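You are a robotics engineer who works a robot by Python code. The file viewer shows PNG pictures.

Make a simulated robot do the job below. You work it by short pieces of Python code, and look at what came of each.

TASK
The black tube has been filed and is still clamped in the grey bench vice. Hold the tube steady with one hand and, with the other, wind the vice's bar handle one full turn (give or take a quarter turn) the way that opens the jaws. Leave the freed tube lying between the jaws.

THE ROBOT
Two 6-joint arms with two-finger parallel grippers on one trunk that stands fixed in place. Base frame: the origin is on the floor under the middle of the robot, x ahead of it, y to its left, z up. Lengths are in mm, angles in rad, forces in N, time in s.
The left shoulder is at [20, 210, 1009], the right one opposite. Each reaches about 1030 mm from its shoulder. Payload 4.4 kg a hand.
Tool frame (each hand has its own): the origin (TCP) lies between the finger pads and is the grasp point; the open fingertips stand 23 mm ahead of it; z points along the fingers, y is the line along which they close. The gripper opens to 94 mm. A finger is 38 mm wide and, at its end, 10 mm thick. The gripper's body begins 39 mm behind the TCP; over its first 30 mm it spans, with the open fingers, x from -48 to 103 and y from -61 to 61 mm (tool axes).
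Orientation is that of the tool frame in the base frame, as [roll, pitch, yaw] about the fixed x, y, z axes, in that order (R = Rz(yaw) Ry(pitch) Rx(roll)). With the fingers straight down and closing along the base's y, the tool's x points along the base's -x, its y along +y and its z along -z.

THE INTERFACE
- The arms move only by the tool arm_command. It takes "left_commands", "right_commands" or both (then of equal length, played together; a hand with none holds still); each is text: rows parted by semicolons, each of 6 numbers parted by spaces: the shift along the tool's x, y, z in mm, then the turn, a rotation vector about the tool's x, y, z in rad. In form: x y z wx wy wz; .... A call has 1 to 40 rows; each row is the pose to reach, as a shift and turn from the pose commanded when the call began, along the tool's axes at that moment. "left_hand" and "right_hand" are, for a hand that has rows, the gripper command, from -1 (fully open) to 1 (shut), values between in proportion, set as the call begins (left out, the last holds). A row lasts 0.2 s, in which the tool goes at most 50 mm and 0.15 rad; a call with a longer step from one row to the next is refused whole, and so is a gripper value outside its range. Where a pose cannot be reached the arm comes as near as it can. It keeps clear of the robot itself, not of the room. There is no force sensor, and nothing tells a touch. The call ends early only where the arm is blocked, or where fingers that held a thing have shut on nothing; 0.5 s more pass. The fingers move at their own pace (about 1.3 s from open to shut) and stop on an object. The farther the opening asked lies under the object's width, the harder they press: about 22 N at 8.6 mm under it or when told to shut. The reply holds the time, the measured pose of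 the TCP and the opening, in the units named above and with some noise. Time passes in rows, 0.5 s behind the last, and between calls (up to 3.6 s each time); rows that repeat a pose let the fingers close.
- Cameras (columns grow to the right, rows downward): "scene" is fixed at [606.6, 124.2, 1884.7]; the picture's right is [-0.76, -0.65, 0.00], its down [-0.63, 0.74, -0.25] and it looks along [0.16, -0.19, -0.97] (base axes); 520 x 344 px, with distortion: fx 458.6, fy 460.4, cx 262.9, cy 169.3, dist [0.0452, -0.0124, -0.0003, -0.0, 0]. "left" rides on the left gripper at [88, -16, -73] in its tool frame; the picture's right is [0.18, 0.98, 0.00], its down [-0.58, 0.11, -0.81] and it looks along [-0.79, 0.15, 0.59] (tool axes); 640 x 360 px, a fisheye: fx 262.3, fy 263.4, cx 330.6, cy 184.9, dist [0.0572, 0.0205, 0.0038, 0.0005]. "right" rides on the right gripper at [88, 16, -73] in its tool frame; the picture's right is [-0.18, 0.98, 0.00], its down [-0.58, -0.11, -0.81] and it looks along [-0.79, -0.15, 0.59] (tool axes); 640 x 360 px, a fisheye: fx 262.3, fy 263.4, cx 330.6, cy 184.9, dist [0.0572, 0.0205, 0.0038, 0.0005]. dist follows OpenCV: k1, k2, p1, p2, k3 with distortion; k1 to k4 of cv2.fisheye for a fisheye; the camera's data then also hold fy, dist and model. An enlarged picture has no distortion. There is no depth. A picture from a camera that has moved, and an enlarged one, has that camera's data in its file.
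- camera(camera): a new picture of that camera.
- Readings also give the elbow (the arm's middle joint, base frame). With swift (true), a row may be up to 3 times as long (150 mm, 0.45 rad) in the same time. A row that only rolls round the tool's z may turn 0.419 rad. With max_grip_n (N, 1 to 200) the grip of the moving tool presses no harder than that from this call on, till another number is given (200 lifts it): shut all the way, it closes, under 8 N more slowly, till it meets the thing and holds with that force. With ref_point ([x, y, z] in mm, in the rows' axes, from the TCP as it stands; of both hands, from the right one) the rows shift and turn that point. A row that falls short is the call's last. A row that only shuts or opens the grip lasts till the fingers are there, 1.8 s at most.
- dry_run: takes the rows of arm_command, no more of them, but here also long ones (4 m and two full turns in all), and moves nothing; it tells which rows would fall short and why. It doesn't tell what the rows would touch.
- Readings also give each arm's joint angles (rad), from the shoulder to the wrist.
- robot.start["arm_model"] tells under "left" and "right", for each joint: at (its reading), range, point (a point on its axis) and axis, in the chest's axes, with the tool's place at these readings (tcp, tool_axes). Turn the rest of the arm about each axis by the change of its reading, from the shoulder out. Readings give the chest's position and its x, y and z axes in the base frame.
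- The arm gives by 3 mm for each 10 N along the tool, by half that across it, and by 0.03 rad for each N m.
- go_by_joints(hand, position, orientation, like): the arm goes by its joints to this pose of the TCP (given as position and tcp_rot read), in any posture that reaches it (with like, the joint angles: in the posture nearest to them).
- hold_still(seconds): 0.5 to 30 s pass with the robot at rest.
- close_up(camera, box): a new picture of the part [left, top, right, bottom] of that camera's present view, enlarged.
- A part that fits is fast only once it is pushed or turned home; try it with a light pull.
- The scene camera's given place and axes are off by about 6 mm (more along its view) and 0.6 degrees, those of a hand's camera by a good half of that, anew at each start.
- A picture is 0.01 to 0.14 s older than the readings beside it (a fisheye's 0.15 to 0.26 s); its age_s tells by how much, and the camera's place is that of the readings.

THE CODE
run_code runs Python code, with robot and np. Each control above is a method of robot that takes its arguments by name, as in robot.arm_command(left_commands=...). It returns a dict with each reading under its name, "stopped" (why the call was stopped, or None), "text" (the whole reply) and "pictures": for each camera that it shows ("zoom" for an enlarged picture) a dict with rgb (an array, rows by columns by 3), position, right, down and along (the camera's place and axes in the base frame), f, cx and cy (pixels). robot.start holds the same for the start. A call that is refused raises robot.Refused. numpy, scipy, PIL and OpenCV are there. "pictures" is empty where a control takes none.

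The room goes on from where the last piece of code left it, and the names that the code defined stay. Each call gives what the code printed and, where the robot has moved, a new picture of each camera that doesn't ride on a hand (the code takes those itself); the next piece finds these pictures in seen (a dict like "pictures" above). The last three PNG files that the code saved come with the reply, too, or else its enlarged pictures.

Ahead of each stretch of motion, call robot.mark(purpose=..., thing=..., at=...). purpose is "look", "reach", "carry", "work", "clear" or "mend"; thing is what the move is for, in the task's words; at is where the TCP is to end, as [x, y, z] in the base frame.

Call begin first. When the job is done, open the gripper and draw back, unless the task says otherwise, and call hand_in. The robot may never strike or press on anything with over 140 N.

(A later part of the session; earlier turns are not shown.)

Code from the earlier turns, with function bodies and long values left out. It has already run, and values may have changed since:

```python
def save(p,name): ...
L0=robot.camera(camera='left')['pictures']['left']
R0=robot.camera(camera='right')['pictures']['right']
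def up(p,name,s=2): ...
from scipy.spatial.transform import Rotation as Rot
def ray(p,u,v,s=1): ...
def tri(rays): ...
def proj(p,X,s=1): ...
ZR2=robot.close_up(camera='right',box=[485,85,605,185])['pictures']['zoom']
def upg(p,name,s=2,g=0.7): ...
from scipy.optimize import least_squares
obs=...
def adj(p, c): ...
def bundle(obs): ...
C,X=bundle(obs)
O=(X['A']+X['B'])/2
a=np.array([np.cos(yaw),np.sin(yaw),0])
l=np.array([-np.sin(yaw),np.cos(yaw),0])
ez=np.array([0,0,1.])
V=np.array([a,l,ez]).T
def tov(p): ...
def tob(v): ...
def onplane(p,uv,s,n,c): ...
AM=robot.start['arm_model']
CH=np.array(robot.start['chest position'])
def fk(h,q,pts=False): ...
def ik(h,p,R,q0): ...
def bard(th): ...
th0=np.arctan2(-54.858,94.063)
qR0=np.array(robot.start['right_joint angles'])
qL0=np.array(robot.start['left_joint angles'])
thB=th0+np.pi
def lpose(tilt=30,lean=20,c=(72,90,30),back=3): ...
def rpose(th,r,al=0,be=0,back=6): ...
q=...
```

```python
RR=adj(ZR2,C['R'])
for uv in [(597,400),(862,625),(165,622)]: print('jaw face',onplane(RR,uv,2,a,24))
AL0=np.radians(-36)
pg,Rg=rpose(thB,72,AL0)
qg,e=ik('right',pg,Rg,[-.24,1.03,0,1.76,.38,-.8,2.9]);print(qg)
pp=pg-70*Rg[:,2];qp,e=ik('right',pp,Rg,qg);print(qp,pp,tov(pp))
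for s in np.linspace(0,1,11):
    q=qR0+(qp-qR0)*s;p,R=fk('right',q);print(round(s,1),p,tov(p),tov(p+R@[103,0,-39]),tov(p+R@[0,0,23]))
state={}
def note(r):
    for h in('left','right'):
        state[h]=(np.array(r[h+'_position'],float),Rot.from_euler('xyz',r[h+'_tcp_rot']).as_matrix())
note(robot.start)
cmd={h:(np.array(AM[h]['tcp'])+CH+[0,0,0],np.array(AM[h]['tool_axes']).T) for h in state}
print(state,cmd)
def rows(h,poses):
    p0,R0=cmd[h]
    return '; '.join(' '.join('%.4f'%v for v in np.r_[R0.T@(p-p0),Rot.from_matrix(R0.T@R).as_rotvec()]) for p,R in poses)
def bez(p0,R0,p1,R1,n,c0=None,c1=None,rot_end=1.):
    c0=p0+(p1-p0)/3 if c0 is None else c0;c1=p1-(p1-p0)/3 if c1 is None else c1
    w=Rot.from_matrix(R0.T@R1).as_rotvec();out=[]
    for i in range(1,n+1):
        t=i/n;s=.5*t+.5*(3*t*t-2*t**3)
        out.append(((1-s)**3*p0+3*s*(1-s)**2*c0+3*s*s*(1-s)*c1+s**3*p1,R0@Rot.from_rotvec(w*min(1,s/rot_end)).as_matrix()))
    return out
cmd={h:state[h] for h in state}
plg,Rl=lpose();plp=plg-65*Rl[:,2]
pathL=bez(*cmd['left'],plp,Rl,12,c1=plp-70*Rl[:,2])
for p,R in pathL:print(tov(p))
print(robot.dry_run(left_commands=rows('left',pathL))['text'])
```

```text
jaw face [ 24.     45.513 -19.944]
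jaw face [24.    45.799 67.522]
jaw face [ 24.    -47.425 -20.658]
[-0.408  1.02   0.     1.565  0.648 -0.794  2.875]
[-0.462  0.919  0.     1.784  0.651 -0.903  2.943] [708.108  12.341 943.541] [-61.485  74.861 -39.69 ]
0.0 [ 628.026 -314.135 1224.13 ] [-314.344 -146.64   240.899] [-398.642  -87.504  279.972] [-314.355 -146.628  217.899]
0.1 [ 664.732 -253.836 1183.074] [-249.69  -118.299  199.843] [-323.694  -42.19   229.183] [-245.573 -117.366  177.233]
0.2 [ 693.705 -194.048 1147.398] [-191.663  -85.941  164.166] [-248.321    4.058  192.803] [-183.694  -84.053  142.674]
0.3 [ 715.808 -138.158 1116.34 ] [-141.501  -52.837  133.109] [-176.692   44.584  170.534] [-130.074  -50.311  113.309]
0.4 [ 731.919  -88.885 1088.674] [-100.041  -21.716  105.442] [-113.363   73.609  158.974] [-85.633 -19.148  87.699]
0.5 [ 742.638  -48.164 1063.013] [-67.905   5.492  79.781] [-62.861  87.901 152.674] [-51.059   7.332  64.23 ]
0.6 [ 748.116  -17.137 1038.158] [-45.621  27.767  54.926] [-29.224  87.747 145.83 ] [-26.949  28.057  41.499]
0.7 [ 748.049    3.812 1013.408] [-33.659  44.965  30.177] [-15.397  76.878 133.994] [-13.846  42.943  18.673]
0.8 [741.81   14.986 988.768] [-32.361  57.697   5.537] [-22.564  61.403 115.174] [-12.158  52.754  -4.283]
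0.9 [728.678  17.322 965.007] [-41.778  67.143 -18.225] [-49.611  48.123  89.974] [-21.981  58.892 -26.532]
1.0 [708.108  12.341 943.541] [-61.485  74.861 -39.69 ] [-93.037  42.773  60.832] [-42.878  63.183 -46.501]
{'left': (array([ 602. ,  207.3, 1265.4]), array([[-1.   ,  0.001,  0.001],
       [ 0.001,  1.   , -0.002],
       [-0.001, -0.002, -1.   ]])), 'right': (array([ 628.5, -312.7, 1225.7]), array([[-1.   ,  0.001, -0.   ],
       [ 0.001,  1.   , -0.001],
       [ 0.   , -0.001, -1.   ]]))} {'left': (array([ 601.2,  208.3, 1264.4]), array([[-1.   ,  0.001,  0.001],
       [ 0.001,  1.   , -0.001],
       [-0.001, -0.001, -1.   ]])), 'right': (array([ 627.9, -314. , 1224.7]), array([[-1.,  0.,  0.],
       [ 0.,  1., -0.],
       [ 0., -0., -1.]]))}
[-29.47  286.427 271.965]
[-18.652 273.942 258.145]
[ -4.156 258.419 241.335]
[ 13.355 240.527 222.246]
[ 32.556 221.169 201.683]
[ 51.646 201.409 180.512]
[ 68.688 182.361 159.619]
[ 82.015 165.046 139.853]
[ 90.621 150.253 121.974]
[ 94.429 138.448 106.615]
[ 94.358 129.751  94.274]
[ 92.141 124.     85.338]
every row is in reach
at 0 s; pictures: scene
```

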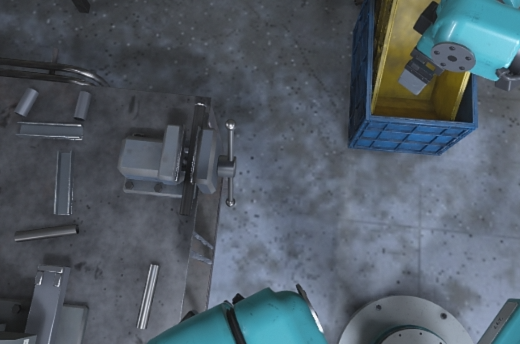

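```python
ZS3=robot.close_up(camera='scene',box=[160,90,245,150])['pictures']['zoom']
def move(h,poses,**kw):
    r=robot.arm_command(**{h+'_commands':rows(h,poses)},**kw);note(r);cmd[h]=poses[-1]
    p,R=state[h]
    print(h,'stopped',r['stopped'],'t',r['time_s'],'pos',p,'err(v)',V.T@(p-cmd[h][0]),'rot err',Rot.from_matrix(cmd[h][1].T@R).as_rotvec(),'w',r[h+'_gripper_width'],r[h+'_joint angles'])
    return r
robot.mark(purpose='reach',thing='black tube',at=[float(v) for v in plg])
r=move('left',pathL,left_hand=-0.15)
print(r['text'])
L1=robot.camera(camera='left')['pictures']['left'];upg(L1,'l1.png',2,.8)
```

```text
left stopped None t 2.9 pos [ 804.3  140.8 1066.9] err(v) [-1.15   0.915 -1.67 ] rot err [-0.003 -0.002 -0.   ] w 53.8 [-0.136, 0.955, 0.0, 0.771, 0.265, 1.34, -0.787]
time_s: 2.9
left_position: [804.3, 140.8, 1066.9]
left_tcp_rot: [-2.746, 0.491, 2.378]
left_gripper_width: 53.8
left_joint angles: [-0.136, 0.955, 0.0, 0.771, 0.265, 1.34, -0.787]
left_elbow: [418.8, 239.9, 1250.5]
right_position: [628.5, -312.7, 1225.6]
right_tcp_rot: [-3.141, 0.0, 3.141]
right_gripper_width: 94.0
right_joint angles: [-0.169, 0.424, 0.0, 1.333, -0.347, 1.454, 0.223]
right_elbow: [246.5, -313.2, 1406.4]
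left joints allow a turn about the tool's z of: [2.094, -3.665]
chest position: [-0.2, -0.0, 1008.5]
chest axes: [[1.0, 0.0, 0.0], [0.0, 1.0, 0.0], [0.0, 0.0, 1.0]]
at 3 s; pictures: scene, l1.png
```

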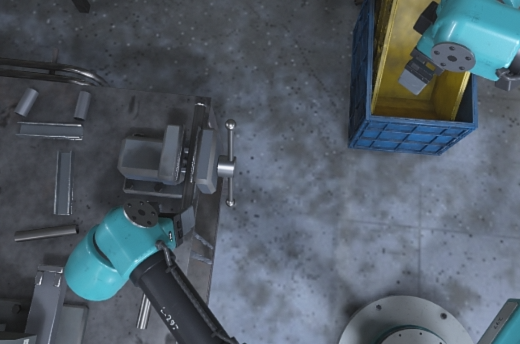

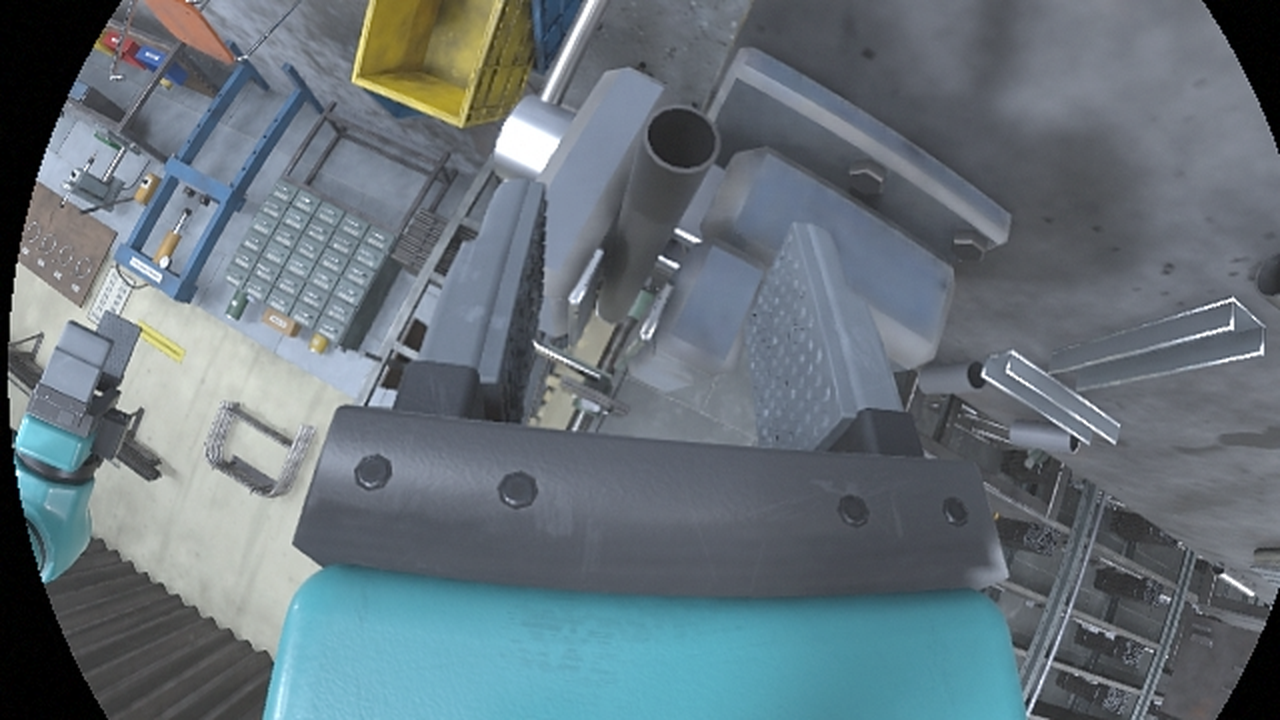

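```python
ZL3=robot.close_up(camera='left',box=[235,15,425,205])['pictures']['zoom'];upg(ZL3,'zl.png',2,.8)
ZL4=robot.close_up(camera='left',box=[350,20,520,200])['pictures']['zoom'];upg(ZL4,'zl2.png',2,.8)
ZR3=robot.close_up(camera='right',box=[555,55,635,165])['pictures']['zoom'];upg(ZR3,'zr.png',2,.8)
for k in X: print(k,proj(adj(ZL3,C['L']),X[k],2),proj(adj(ZL4,C['L']),X[k],2))
for p in (L1,ZL3,ZL4):print({k:v for k,v in p.items() if k!='rgb'})
print(fk('left',r['left_joint angles'])[0])
```

```text
A [  22.503 1035.611] [-688.345 1075.07 ]
B [ 517.978 -361.945] [-216.411 -256.086]
b1 [1273.952  574.173] [503.646 635.555]
b2 [1629.686  777.469] [842.478 829.192]
bd_f [1208.473 1183.896] [ 441.278 1216.31 ]
bd_n [1403.81  1155.466] [ 627.334 1189.23 ]
fj_no [158.541 877.561] [-558.77   924.529]
fp_n [371.509 960.475] [-355.921 1003.503]
hub [171.861 423.509] [-546.083  492.05 ]
rj_fr [ 654.795 1218.319] [ -86.095 1249.097]
rj_nr [ 786.39  1178.506] [  39.249 1211.175]
rp_n [ 574.004 1070.392] [-163.047 1108.198]
tubeN [688.009 444.496] [-54.458 512.039]
{'position': array([ 732.3,  226.2, 1091.8]), 'right': array([ 0.638,  0.644, -0.423]), 'down': array([0.42 , 0.17 , 0.891]), 'along': array([ 0.646, -0.746, -0.162]), 'f': 262.3, 'cx': 330.6, 'cy': 184.9, 'fy': 263.4, 'dist': array([0.057, 0.021, 0.004, 0.001]), 'model': 'fisheye', 'age_s': 0.186}
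{'position': array([ 732.3,  226.2, 1091.8]), 'right': array([ 0.638,  0.644, -0.423]), 'down': array([0.42 , 0.17 , 0.891]), 'along': array([ 0.646, -0.746, -0.162]), 'f': 753.5, 'cx': 322.0, 'cy': 575.0, 'age_s': 0.186}
{'position': array([ 732.3,  226.2, 1091.8]), 'right': array([ 0.638,  0.644, -0.423]), 'down': array([0.42 , 0.17 , 0.891]), 'along': array([ 0.646, -0.746, -0.162]), 'f': 717.7, 'cx': -48.2, 'cy': 592.0, 'age_s': 0.186}
[ 804.762  141.176 1066.465]
at 3 s; pictures: zl.png, zl2.png, zr.png
```

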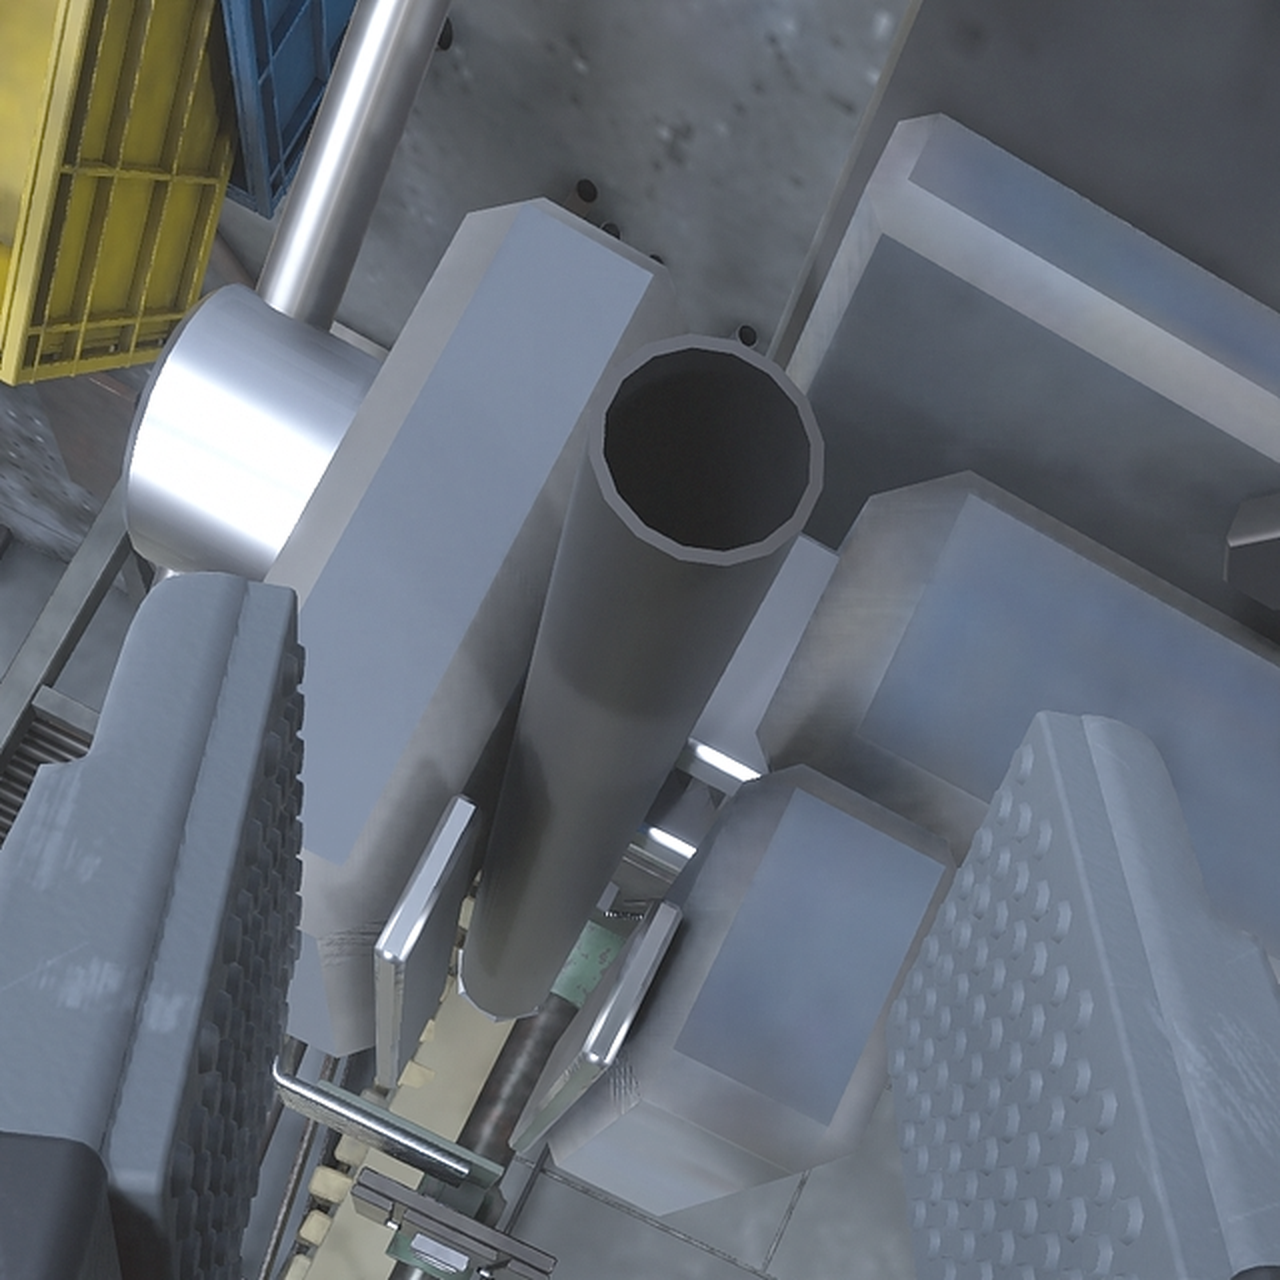

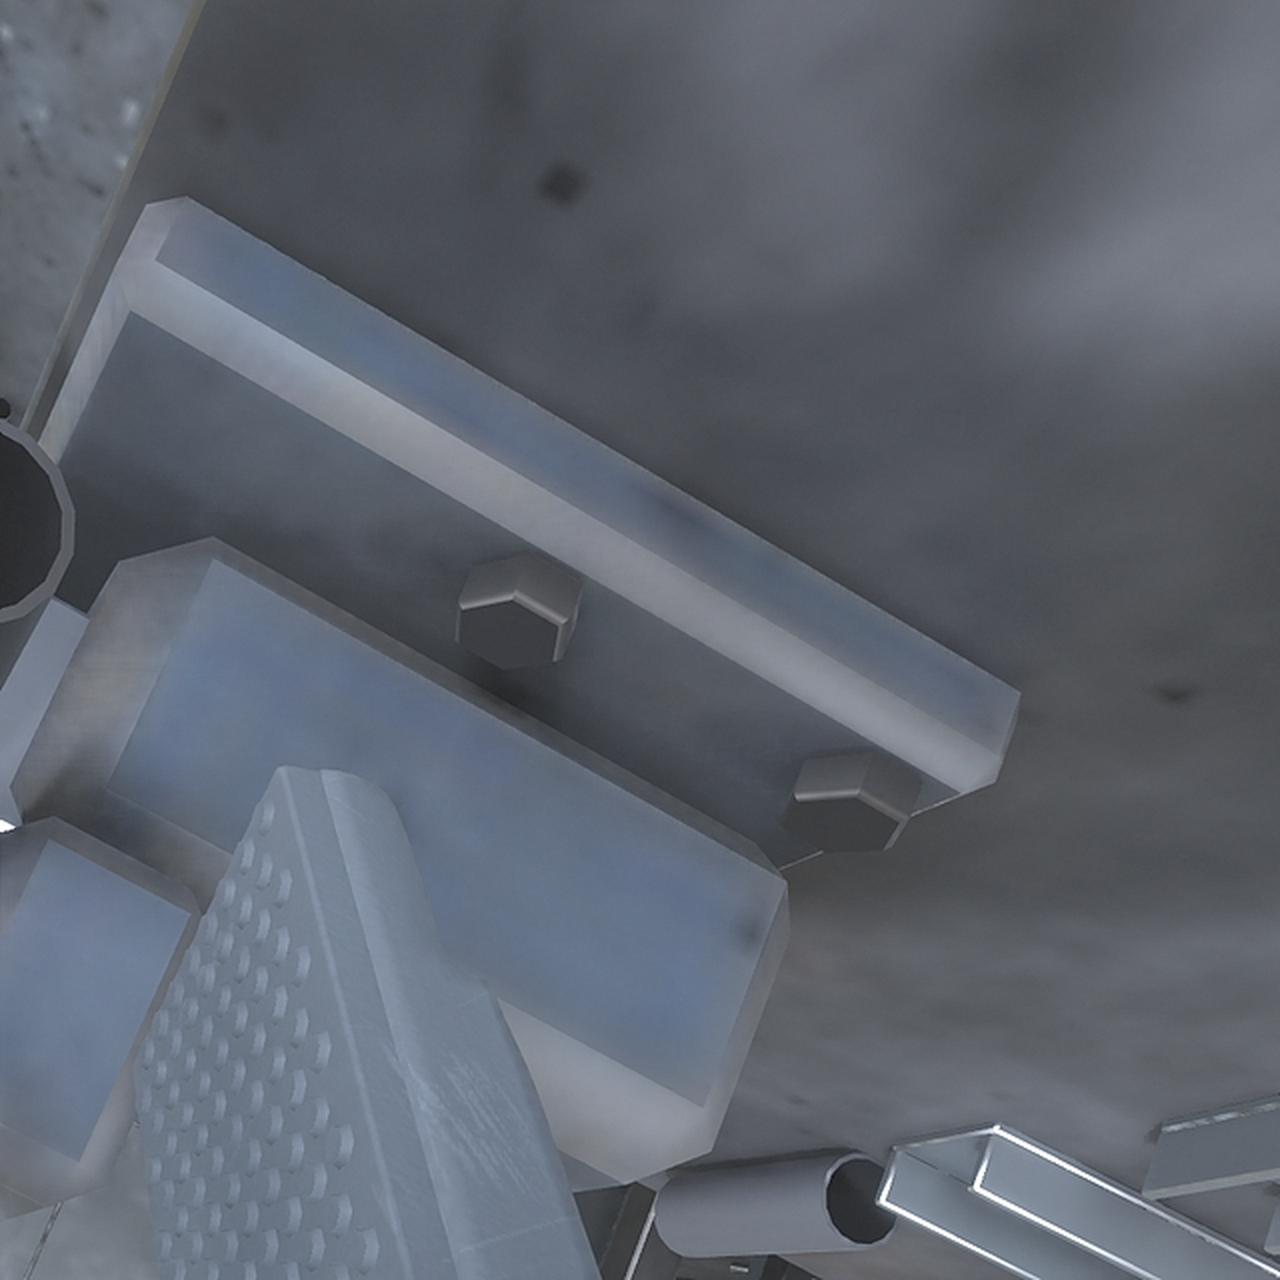

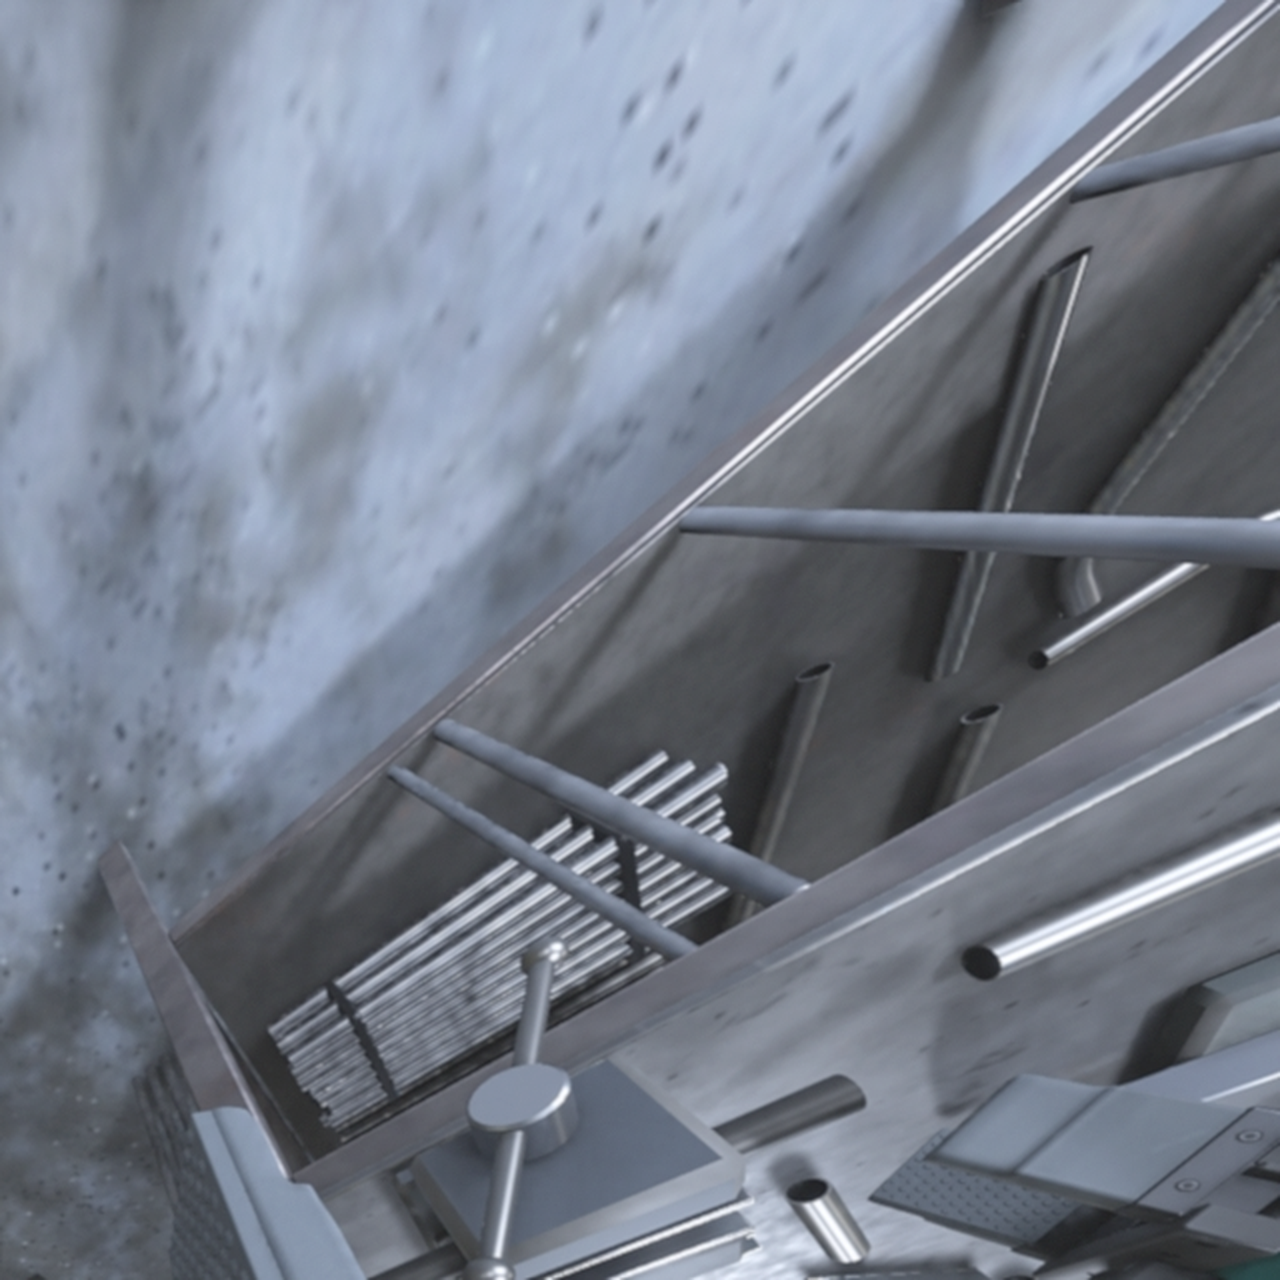

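```python
obs+= [('tubeN','L',ZL3,(707,449),2),('fp_n','L',ZL3,(390,960),2),('rp_n','L',ZL3,(594,1062),2),('rj_nr','L',ZL3,(802,1171),2),('rj_fr','L',ZL3,(660,1215),2),
('b1','L',ZL4,(508,634),2),('b2','L',ZL4,(843,823),2),('bd_n','L',ZL4,(633,1182),2)]
T0={h:(np.array(robot.start[h+'_position']),Rot.from_euler('xyz',robot.start[h+'_tcp_rot']).as_matrix()) for h in('left','right')}
# nominal camera in tool frame
def camtool(p,T):
    q=dict(p);q['position']=T[1].T@(p['position']-T[0])
    for k in('right','down','along'):q[k]=T[1].T@p[k]
    return q
for p,T in((L0,T0['left']),(L1,state['left']),(R0,T0['right'])):
    q=camtool(p,T);print([q[k] for k in('position','right','down','along')])
TL1=state['left']
sym=[('L',camtool(ZL3,TL1),(293,590),(1040,713),2,np.array([18,27.5,23]),np.array([1.5,1,1])),
('L',camtool(L1,TL1),(372,471),(955,512),2,np.array([25,45,-50]),np.array([30,30,30])),
('L',camtool(L1,TL1),(518,490),(852,511),2,np.array([25,25,-50]),np.array([30,30,30]))]
def bundle(obs,sym):
    names=sorted({o[0] for o in obs});ns=len(sym)
    views=sorted({(o[1],)+tuple(np.round(o[2]['position']/10)) for o in obs if o[1]!='S'});nv=len(views)
    X0=np.array([tri([ray(o[2],*o[3],o[4]) for o in obs if o[0]==n])[0] for n in names])
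    sig={'S':[4,4,8,.007,.007,.007],'L':[2.2,2.2,3,.004,.004,.004],'R':[2.2,2.2,3,.004,.004,.004]}
    def un(x):return {k:x[6*i:6*i+6] for i,k in enumerate('SLR')},x[18:18+3*ns].reshape(-1,3),dict(zip(views,x[18+3*ns:18+3*ns+6*nv].reshape(-1,6))),dict(zip(names,x[18+3*ns+6*nv:].reshape(-1,3)))
    def res(x):
        C,Y,W,X=un(x);r=[]
        for n,c,p,uv,s in obs:
            w=W.get((c,)+tuple(np.round(p['position']/10)),0)
            o,d=ray(adj(p,C[c]+w),*uv,s); r.append(np.cross(X[n]-o,d)/0.6)
        for (c,p,u1,u2,s,m,sg),y in zip(sym,Y):
            for uv,yy in((u1,y*[1,-1,1]),(u2,y)):
                o,d=ray(adj(p,C[c]),*uv,s); r.append(np.cross(yy-o,d)/0.25)
            r.append((y-m)/sg)
        r+=[C[k]/sig[k] for k in 'SLR']+[w/[.4,.4,.4,.001,.001,.001] for w in W.values()]
        return np.concatenate(r)
    so=least_squares(res,np.r_[np.zeros(18),np.ravel([s[5] for s in sym]),np.zeros(6*nv),X0.ravel()],x_scale='jac')
    C,Y,W,X=un(so.x)
    print(C,Y,W,so.cost); print([(o[0],o[1],round(float(e)*.6,1)) for o,e in zip(obs,np.linalg.norm(so.fun[:3*len(obs)].reshape(-1,3),axis=1)) if e>1.5])
    return C,X
C,X=bundle(obs,sym)
for k,v in X.items():print(k,tov(v))
```

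```text
[array([ 89.318, -15.569, -72.565]), array([0.185, 0.983, 0.   ]), array([-0.582,  0.11 , -0.806]), array([-0.792,  0.149,  0.592])]
[array([ 86.204, -17.661, -73.172]), array([0.186, 0.983, 0.002]), array([-0.584,  0.112, -0.804]), array([-0.79 ,  0.148,  0.595])]
[array([ 89.01 ,  17.205, -71.71 ]), array([-0.183,  0.983,  0.001]), array([-0.581, -0.108, -0.806]), array([-0.793, -0.148,  0.591])]
{'S': array([ 0.435,  1.647,  4.52 , -0.005,  0.005, -0.003]), 'L': array([ 1.741,  1.161,  1.963, -0.004,  0.003,  0.   ]), 'R': array([-2.437,  0.336, -2.053,  0.001, -0.003,  0.002])} [[ 17.779  28.23   22.857]
 [ 25.666  39.623 -48.826]
 [ 25.875  21.52  -48.941]] {('L', np.float64(51.0), np.float64(19.0), np.float64(134.0)): array([-0.037,  0.105,  0.156, -0.   ,  0.   , -0.   ]), ('L', np.float64(73.0), np.float64(23.0), np.float64(109.0)): array([-0.043, -0.055, -0.143,  0.   ,  0.   ,  0.   ]), ('R', np.float64(54.0), np.float64(-30.0), np.float64(130.0)): array([-0.081,  0.011, -0.036,  0.   , -0.   ,  0.   ])} 11.548644186182324
[]
A [  1.628 -56.608  92.37 ]
B [  1.602  53.918 -97.518]
b1 [148.677  51.057 -34.199]
b2 [208.667  50.766 -34.501]
bd_f [212.932 -31.012  21.385]
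bd_n [213.115  25.368  21.022]
fj_no [36.076 45.42  72.769]
fp_n [64.523 52.587 71.561]
hub [-7.877 -0.801 -1.707]
rj_fr [121.98  -50.707  71.753]
rj_nr [122.685  47.284  71.438]
rp_n [92.291 52.594 71.957]
tubeN [ 74.493 108.658  27.902]
at 3 s; pictures: none, as the robot has not moved
```

```python
for i in range(2):
    c=robot.camera(camera='left');print(c['text'],c.keys(),c['pictures']['left']['position'])
print(cmd['left'][0],state['left'][0],L1['position']-state['left'][1]@[88,-16,-73])
LL=adj(ZL3,C['L'])
for uv in [(588,440),(825,450),(700,334),(715,565)]:print(onplane(LL,uv,2,l,108.66))
for uv in [(693,748),(757,777)]:print('rail top edge',onplane(LL,uv,2,l,23))
for uv in [(650,832),(692,852)]:print('far rail top inner edge',onplane(LL,uv,2,l,-17))
for uv in [(458,985),(500,1020),(537,1015)]:print('far end',onplane(LL,uv,2,l,-113.5))
R3=adj(ZR3,C['R'])
for y in(-28,28):
    print(proj(R3,state['left'][0]+state['left'][1]@[-18,y,23],2),proj(R3,state['left'][0]+state['left'][1]@[18,y,23],2))
```

```text
taken dict_keys(['stopped', 'text', 'taken', 'pictures']) [ 732.3  226.2 1091.8]
taken dict_keys(['stopped', 'text', 'taken', 'pictures']) [ 732.3  226.2 1091.8]
[ 805.767  140.71  1068.57 ] [ 804.3  140.8 1066.9] [ 804.158  138.906 1068.451]
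[ 65.115 108.66   33.121]
[ 84.254 108.66   22.736]
[ 69.54  108.66   18.722]
[ 80.014 108.66   37.817]
rail top edge [86.91 23.   16.9 ]
rail top edge [97.298 23.    16.231]
far rail top inner edge [ 87.334 -17.     16.888]
far rail top inner edge [ 95.412 -17.     16.59 ]
far end [  64.58  -113.5     36.352]
far end [  76.881 -113.5     39.329]
far end [  84.07 -113.5    34.31]
[ 919.026 1157.988] [1000.469 1082.202]
[ 868.614 1193.298] [ 937.508 1128.763]
at 3 s; pictures: none, as the robot has not moved
```

```python
plg,Rl=lpose(c=(74.6,89,28),back=2)
bias=cmd['left'][0]-state['left'][0]
robot.mark(purpose='reach',thing='black tube',at=[float(v) for v in plg])
r=move('left',bez(*cmd['left'],plg+bias,Rl,5))
print(state['left'][1].T@(tob((74.6,89,28))-state['left'][0]))
L2=robot.camera(camera='left')['pictures']['left'];upg(L2,'l1.png',2,.8)
ZL5=robot.close_up(camera='left',box=[235,80,425,270])['pictures']['zoom'];upg(ZL5,'zl.png',2,.8)
print(camtool(ZL5,state['left'])['position'],proj(adj(ZL5,C['L']),X['tubeN'],2))
```

```text
left stopped None t 4.4 pos [ 813.1  103.4 1014.8] err(v) [0.406 0.146 0.271] rot err [-0.     0.001 -0.003] w 53.8 [-0.157, 1.018, 0.0, 0.806, 0.271, 1.241, -0.792]
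[ 1.842 -0.795  3.658]
[ 88.255 -18.061 -71.712] [679.857 497.657]
at 4 s; pictures: scene, l1.png, zl.png
```

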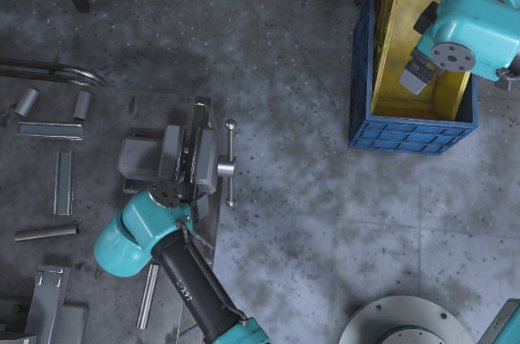

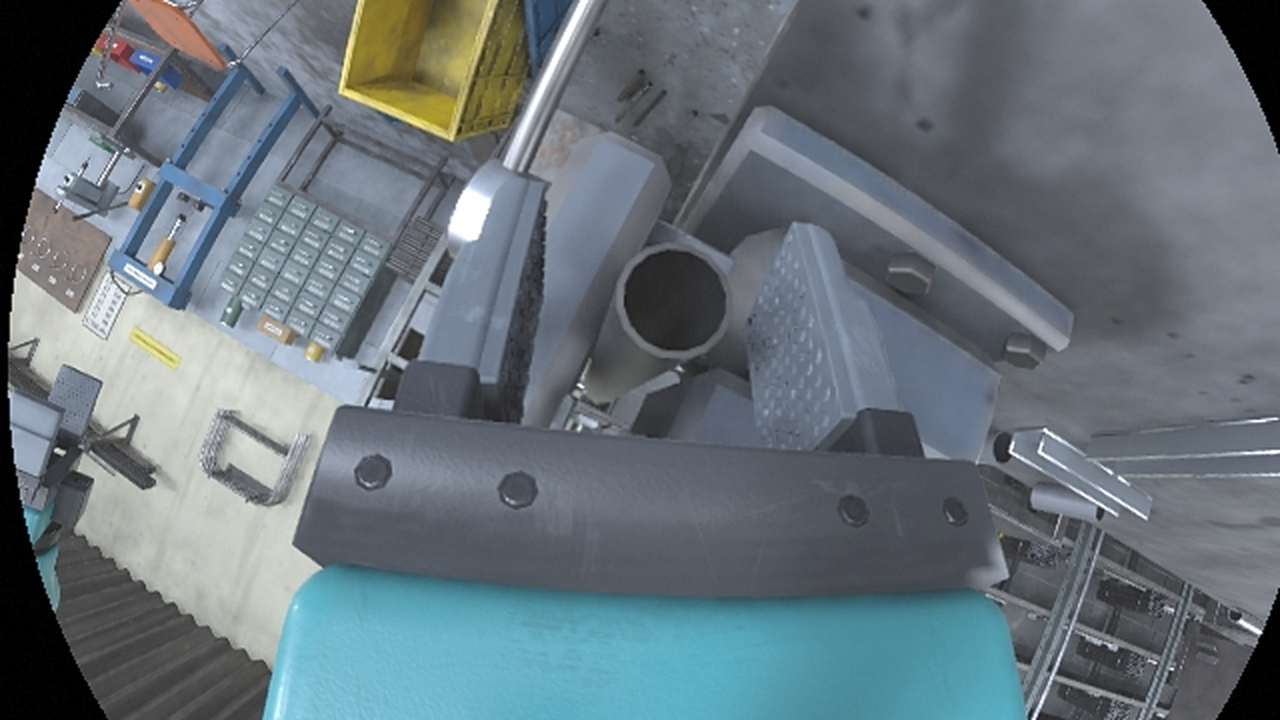

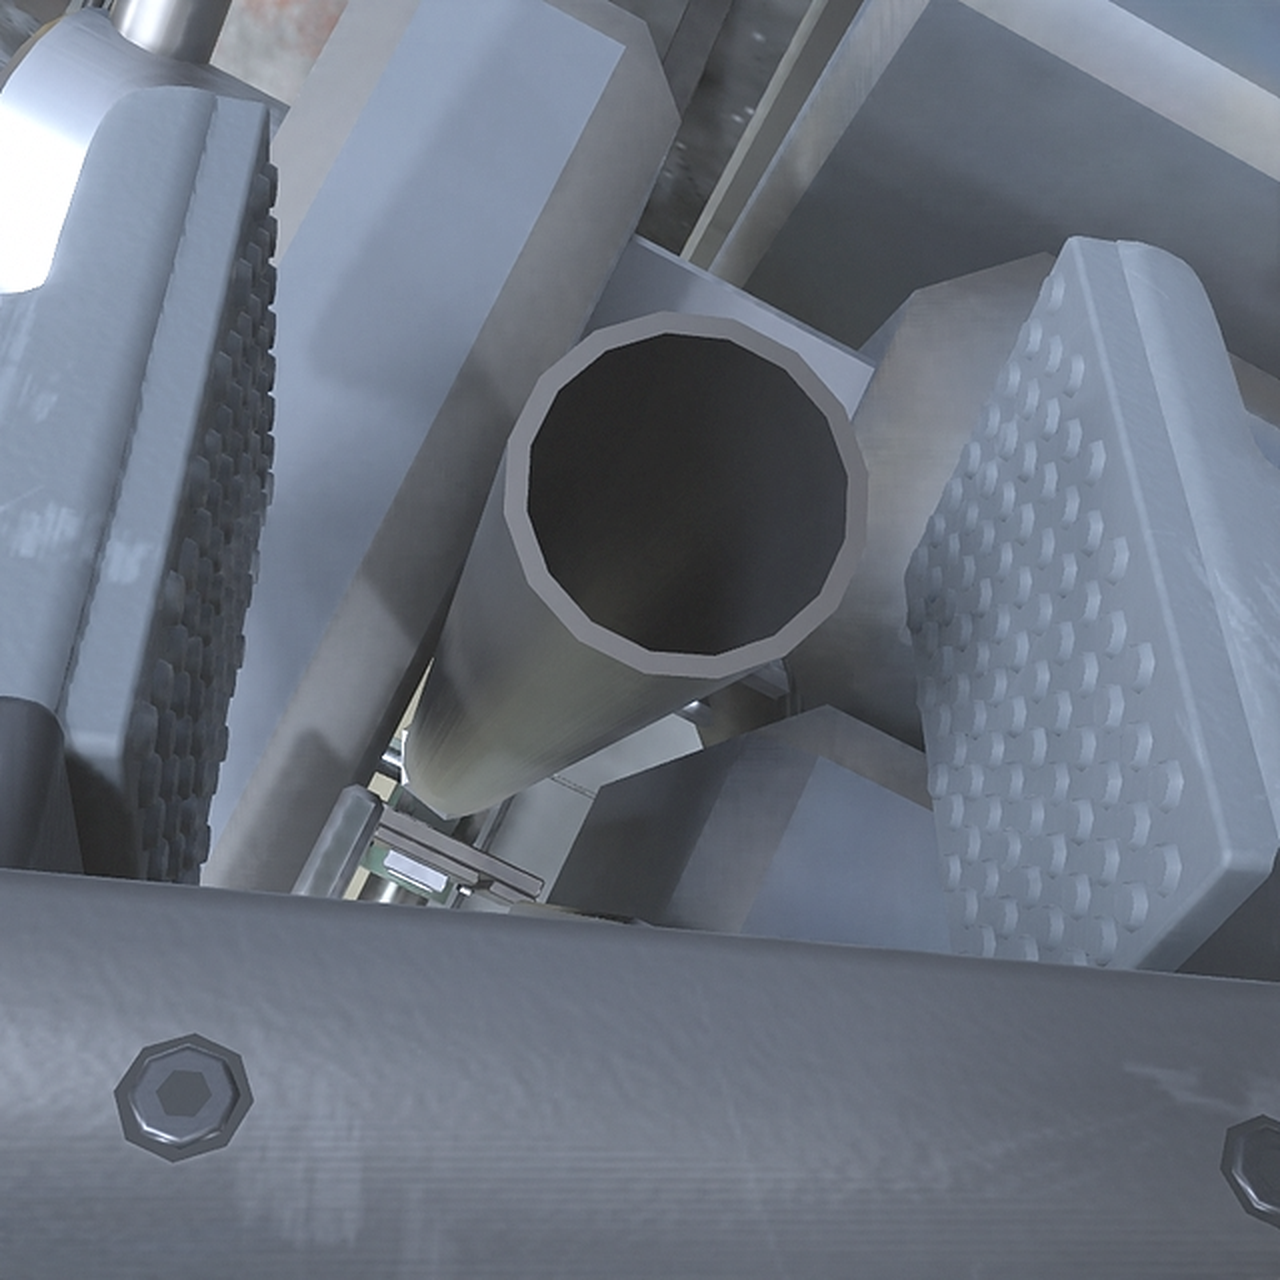

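```python
robot.mark(purpose='work',thing='black tube',at=[float(v) for v in plg])
r=move('left',[cmd['left']],left_hand=1)
ZL6=robot.close_up(camera='left',box=[235,80,425,270])['pictures']['zoom'];upg(ZL6,'zl.png',2,.8)
O_old=O.copy();O=(X['A']+X['B'])/2;print(O)
d=tov(X['A']);th0=np.arctan2(d[1],d[2]);thB=th0+np.pi
pg,Rg=rpose(thB,73,AL0,back=4)
def seg(p,A,B):
    t=np.clip((p-A)@(B-A)/((B-A)@(B-A)),0,1);return np.linalg.norm(p-A-np.outer(t,B-A),axis=1)
G=np.array([[x,y,z] for x in np.linspace(-48,103,9) for y in np.linspace(-61,61,7) for z in(-39,-69,-100)]+[[x,y,z] for x in(-19,0,19) for y in(-57,-40,-25,25,40,57) for z in(-20,0,23)])
for back,da,dz in((100,-10,10),(120,0,0),(110,-20,20)):
    pp=pg-back*Rg[:,2]+da*a+dz*ez;qp,e=ik('right',pp,Rg,qg);print(back,qp,tov(pp))
    o=[];o2=[]
    for s in np.linspace(0,1,11):
        p,R=fk('right',qR0+(qp-qR0)*s);g=p+G@R.T;o.append(seg(g,X['A'],X['B']).min()-11);o2.append(((g-O)@a).max())
    print(np.round(o),np.round(o2))
```

```text
left stopped None t 5.1 pos [ 813.   103.2 1014.9] err(v) [0.21  0.039 0.371] rot err [ 0.001  0.002 -0.001] w 23.5 [-0.157, 1.018, 0.0, 0.806, 0.272, 1.241, -0.794]
[803.506 -13.89  980.658]
100 [-0.488  0.86   0.     1.889  0.659 -0.946  2.967] [-94.138  89.554 -22.34 ]
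[290. 208. 141.  89.  51.  33.  27.  29.  36.  58.  84.] [-242. -184. -133.  -86.  -50.  -24.  -15.  -21.  -17.  -21.  -42.]
120 [-0.503  0.864  0.     1.913  0.664 -0.972  2.983] [-100.318   99.714  -26.426]
[290. 207. 139.  87.  51.  35.  30.  33.  42.  65.  93.] [-242. -183. -132.  -85.  -49.  -24.  -16.  -23.  -20.  -25.  -48.]
110 [-0.501  0.816  0.     1.944  0.669 -0.959  2.972] [-112.228   94.634   -9.383]
[290. 210. 144.  94.  60.  44.  40.  44.  53.  77. 104.] [-242. -185. -136.  -90.  -56.  -32.  -25.  -33.  -31.  -37.  -60.]
at 5 s; pictures: scene, zl.png
```

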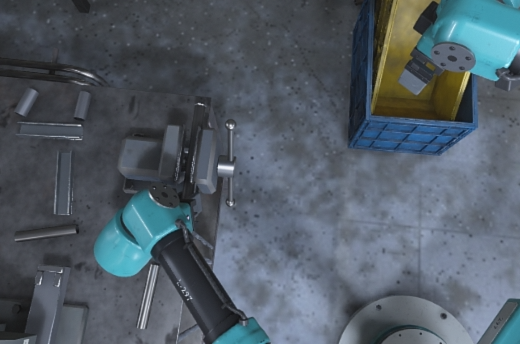

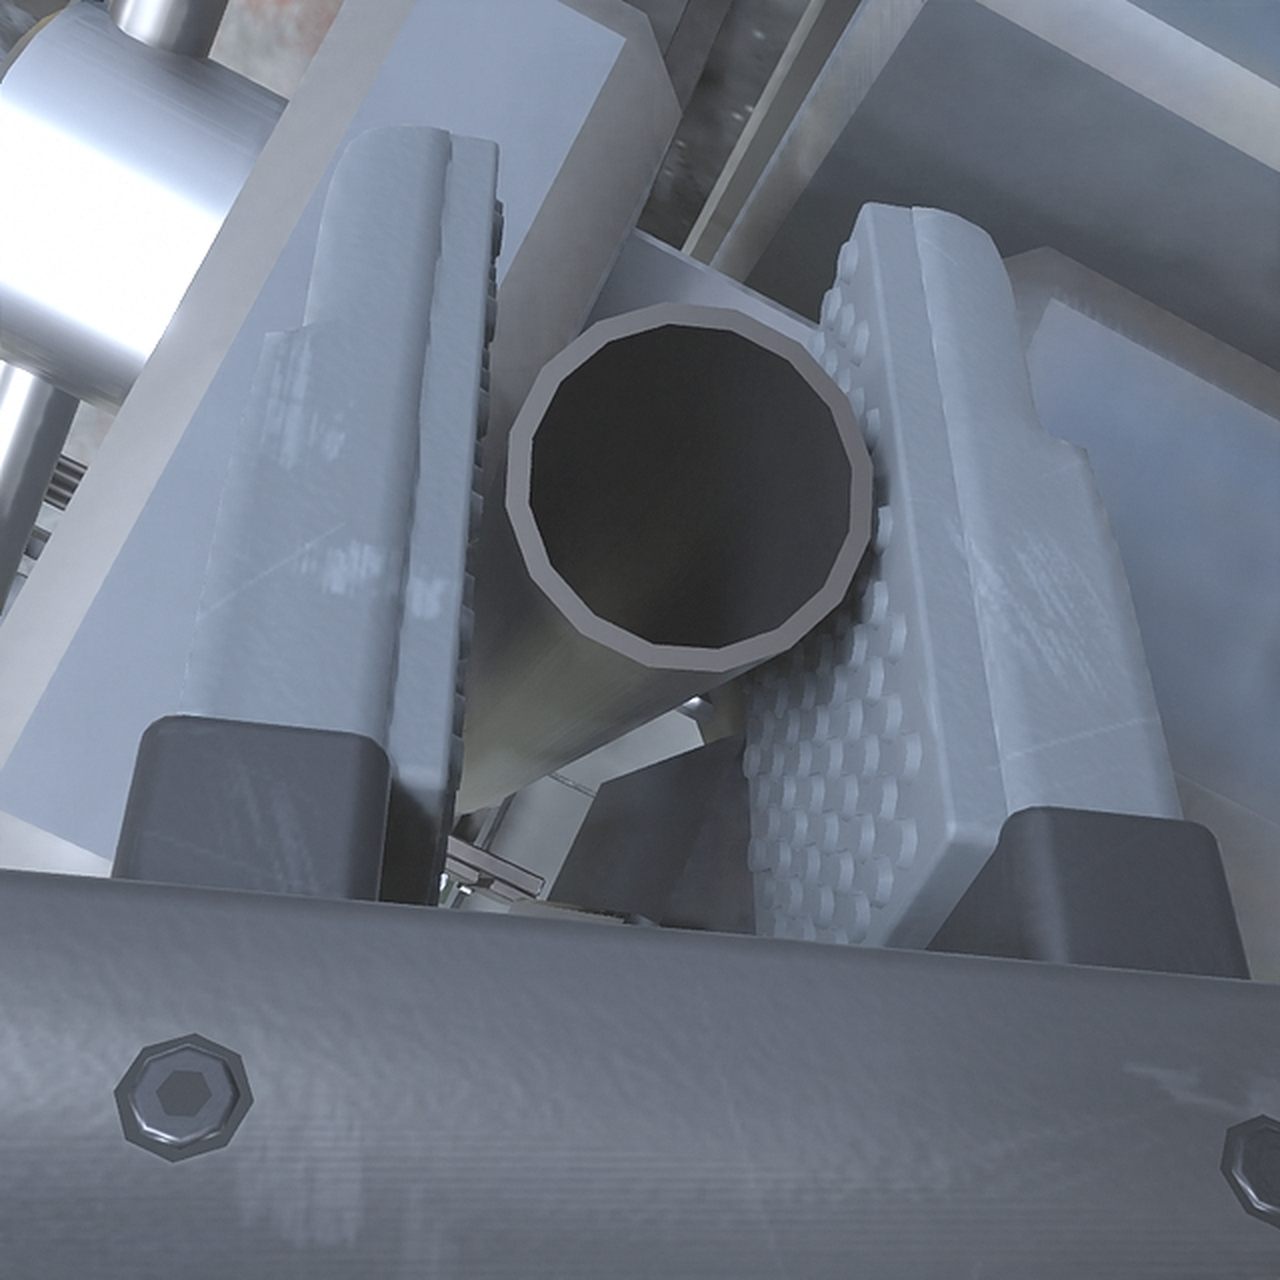

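```python
print(robot.dry_run(right_commands='; '.join('0 0 0 0 0 %.3f'%(v-0.223) for v in (1.5,2.7,2.8,2.85,2.9,2.93,2.96,2.99,3.02,3.1)))['text'])
for v,roll in (((-135,70,0),-.15),((-125,60,10),-.2),((-140,60,10),-.2),((-125,80,-10),-.1)):
    pp=tob(v);Rp=Rg@Rot.from_rotvec([0,0,roll]).as_matrix();qp,e=ik('right',pp,Rp,qg);print(v,qp)
    o=[];o2=[]
    for s in np.linspace(0,1,11):
        p,R=fk('right',qR0+(qp-qR0)*s);g=p+G@R.T;o.append(seg(g,X['A'],X['B']).min()-11);o2.append(((g-O)@a).max())
    print(np.round(o),np.round(o2))
def turnpose(deg,r=73):
    s=np.clip((deg-20)/200,0,1);s=3*s*s-2*s**3
    return rpose(thB+np.radians(deg),r,AL0*(1-s),back=4)
q=qg
GL=np.array([[x,y,z] for x in np.linspace(-48,103,12) for y in np.linspace(-61,61,9) for z in(-39,-69,-100,-140)]+[[x,y,z] for x in(-19,0,19) for y in(-26,26) for z in(-20,0,23)])
gl=cmd['left'][0]+GL@cmd['left'][1].T
from scipy.spatial.distance import cdist
for dg in range(0,361,20):
    p,R=turnpose(dg);q,e=ik('right',p,R,q);g=p+GL@R.T
    print(dg,q,round(cdist(g,gl).min()),round(((g[:-18]-O)@a).max()),round(((p+np.array([[x,y,23] for x in(-19,19) for y in(-16,16)])@R.T-O)@a).max()))
```

```text
right hand would fall short: row 10 (row 10: joint 6 at its end (1 is at the shoulder); short by 1.0 mm and 0.087 rad; another posture of the arm reaches the last pose)
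(-135, 70, 0) [-0.459  0.762  0.     2.001  0.62  -0.952  2.839]
[290. 214. 151. 103.  70.  53.  50.  52.  66.  90. 111.] [-242. -189. -143. -101.  -70.  -48.  -42.  -51.  -54.  -60.  -82.]
(-125, 60, 10) [-0.448  0.753  0.     1.961  0.629 -0.909  2.757]
[290. 215. 154. 107.  72.  52.  47.  48.  59.  81. 101.] [-242. -189. -145. -102.  -71.  -47.  -39.  -46.  -50.  -53.  -71.]
(-140, 60, 10) [-0.445  0.734  0.     2.007  0.614 -0.93   2.778]
[290. 216. 155. 108.  76.  57.  54.  56.  70.  93. 113.] [-242. -190. -147. -105.  -75.  -53.  -47.  -56.  -61.  -66.  -86.]
(-125, 80, -10) [-0.474  0.797  0.     1.979  0.632 -0.965  2.892]
[290. 211. 147.  97.  63.  47.  43.  46.  58.  82. 105.] [-242. -187. -140.  -96.  -63.  -40.  -34.  -42.  -44.  -50.  -72.]
0 [-0.404  1.031  0.     1.551  0.645 -0.791  2.875] 42 1 25
20 [-0.375  1.099  0.     1.552  0.492 -1.034  2.709] 44 1 25
40 [-0.322  1.153  0.     1.545  0.298 -1.234  2.523] 44 0 25
60 [-0.253  1.177  0.     1.541  0.057 -1.363  2.31 ] 54 -4 25
80 [-0.181  1.168  0.     1.541 -0.2   -1.401  2.074] 76 -9 24
100 [-0.124  1.127  0.     1.547 -0.433 -1.354  1.828] 97 -15 24
120 [-0.094  1.065  0.     1.562 -0.609 -1.245  1.575] 103 -22 23
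140 [-0.096  0.994  0.     1.589 -0.704 -1.106  1.299] 102 -29 22
160 [-0.127  0.927  0.     1.626 -0.706 -0.969  0.976] 94 -34 21
180 [-0.177  0.876  0.     1.664 -0.622 -0.868  0.591] 77 -39 20
200 [-0.232  0.849  0.     1.697 -0.499 -0.826  0.169] 59 -42 19
220 [-0.277  0.843  0.     1.728 -0.409 -0.835 -0.241] 40 -43 19
240 [-0.309  0.852  0.     1.755 -0.356 -0.863 -0.629] 31 -43 19
260 [-0.33   0.875  0.     1.777 -0.316 -0.902 -1.01 ] 26 -43 19
280 [-0.338  0.909  0.     1.791 -0.296 -0.946 -1.381] 23 -43 19
300 [-0.332  0.948  0.     1.794 -0.295 -0.988 -1.742] 24 -43 19
320 [-0.311  0.988  0.     1.786 -0.312 -1.021 -2.094] 30 -43 19
340 [-0.279  1.023  0.     1.769 -0.345 -1.041 -2.437] 50 -43 19
360 [-0.241  1.049  0.     1.743 -0.389 -1.045 -2.772] 69 -43 19
at 5 s; pictures: scene
```

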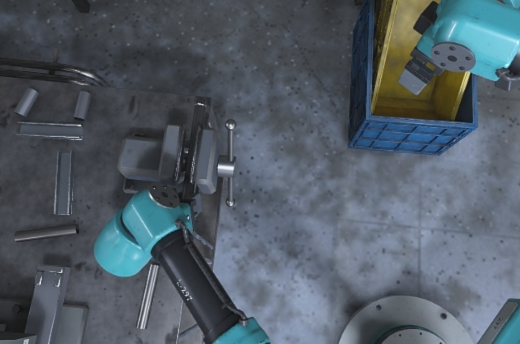

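```python
pp=tob((-135,65,0));Rp=Rg@Rot.from_rotvec([0,0,-.15]).as_matrix();qp,e=ik('right',pp,Rp,qg)
pg,Rg=rpose(thB,73,AL0,back=8)
robot.mark(purpose='reach',thing="vice's bar handle",at=[float(v) for v in pg])
r=robot.go_by_joints(hand='right',position=[float(v) for v in pp],orientation=[float(v) for v in Rot.from_matrix(Rp).as_euler('xyz')],like=[float(v) for v in qp])
print(r['text']);note(r);cmd['right']=(pp,Rp);print(pp,qp,Rot.from_matrix(Rp.T@state['right'][1]).as_rotvec())
R1=robot.camera(camera='right')['pictures']['right'];upg(R1,'r1.png',2,.8);TR1=state['right']
print(camtool(R1,TR1)['position'])
```

```text
time_s: 9.5
left_position: [813.0, 103.4, 1014.9]
left_tcp_rot: [-2.743, 0.487, 2.379]
left_gripper_width: 23.4
left_joint angles: [-0.157, 1.018, 0.0, 0.806, 0.271, 1.241, -0.794]
left_elbow: [431.6, 219.1, 1228.4]
right_position: [655.1, -38.2, 979.7]
right_tcp_rot: [-2.401, -1.153, -0.727]
right_gripper_width: 94.0
right_joint angles: [-0.45, 0.759, 0.0, 1.998, 0.613, -0.941, 2.838]
right_elbow: [335.7, -172.7, 1350.7]
chest position: [-0.2, -0.0, 1008.5]
chest axes: [[1.0, 0.0, 0.0], [0.0, 1.0, 0.0], [0.0, 0.0, 1.0]]
[655.638 -38.078 980.658] [-0.45   0.76   0.     1.999  0.612 -0.947  2.839] [ 0.006 -0.006 -0.002]
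[ 87.971  15.101 -74.564]
at 10 s; pictures: scene, r1.png
```

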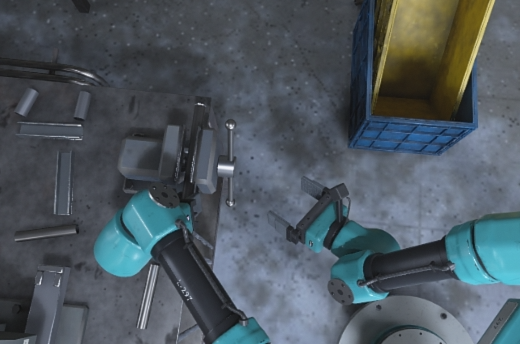

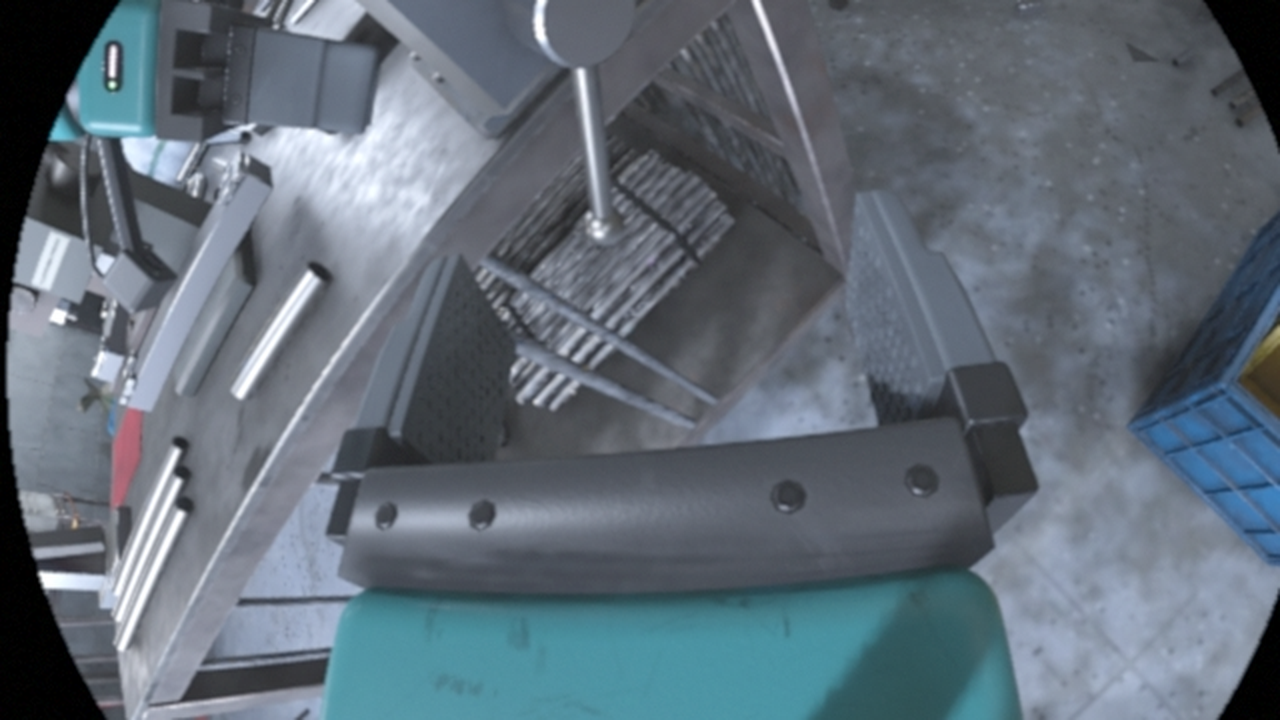

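```python
ZR4=robot.close_up(camera='right',box=[215,0,355,140])['pictures']['zoom'];upg(ZR4,'zr.png',2,.8)
ZR5=robot.close_up(camera='right',box=[185,70,475,290])['pictures']['zoom'];upg(ZR5,'zr2.png',2,.8)
for k in('B','hub','b1','b2'):print(k,proj(adj(ZR4,C['R']),X[k],2))
```

```text
B [ 847.835 1057.985]
hub [747.296 120.933]
b1 [119.911 347.775]
b2 [ -0.025 237.131]
at 10 s; pictures: zr.png, zr2.png
```

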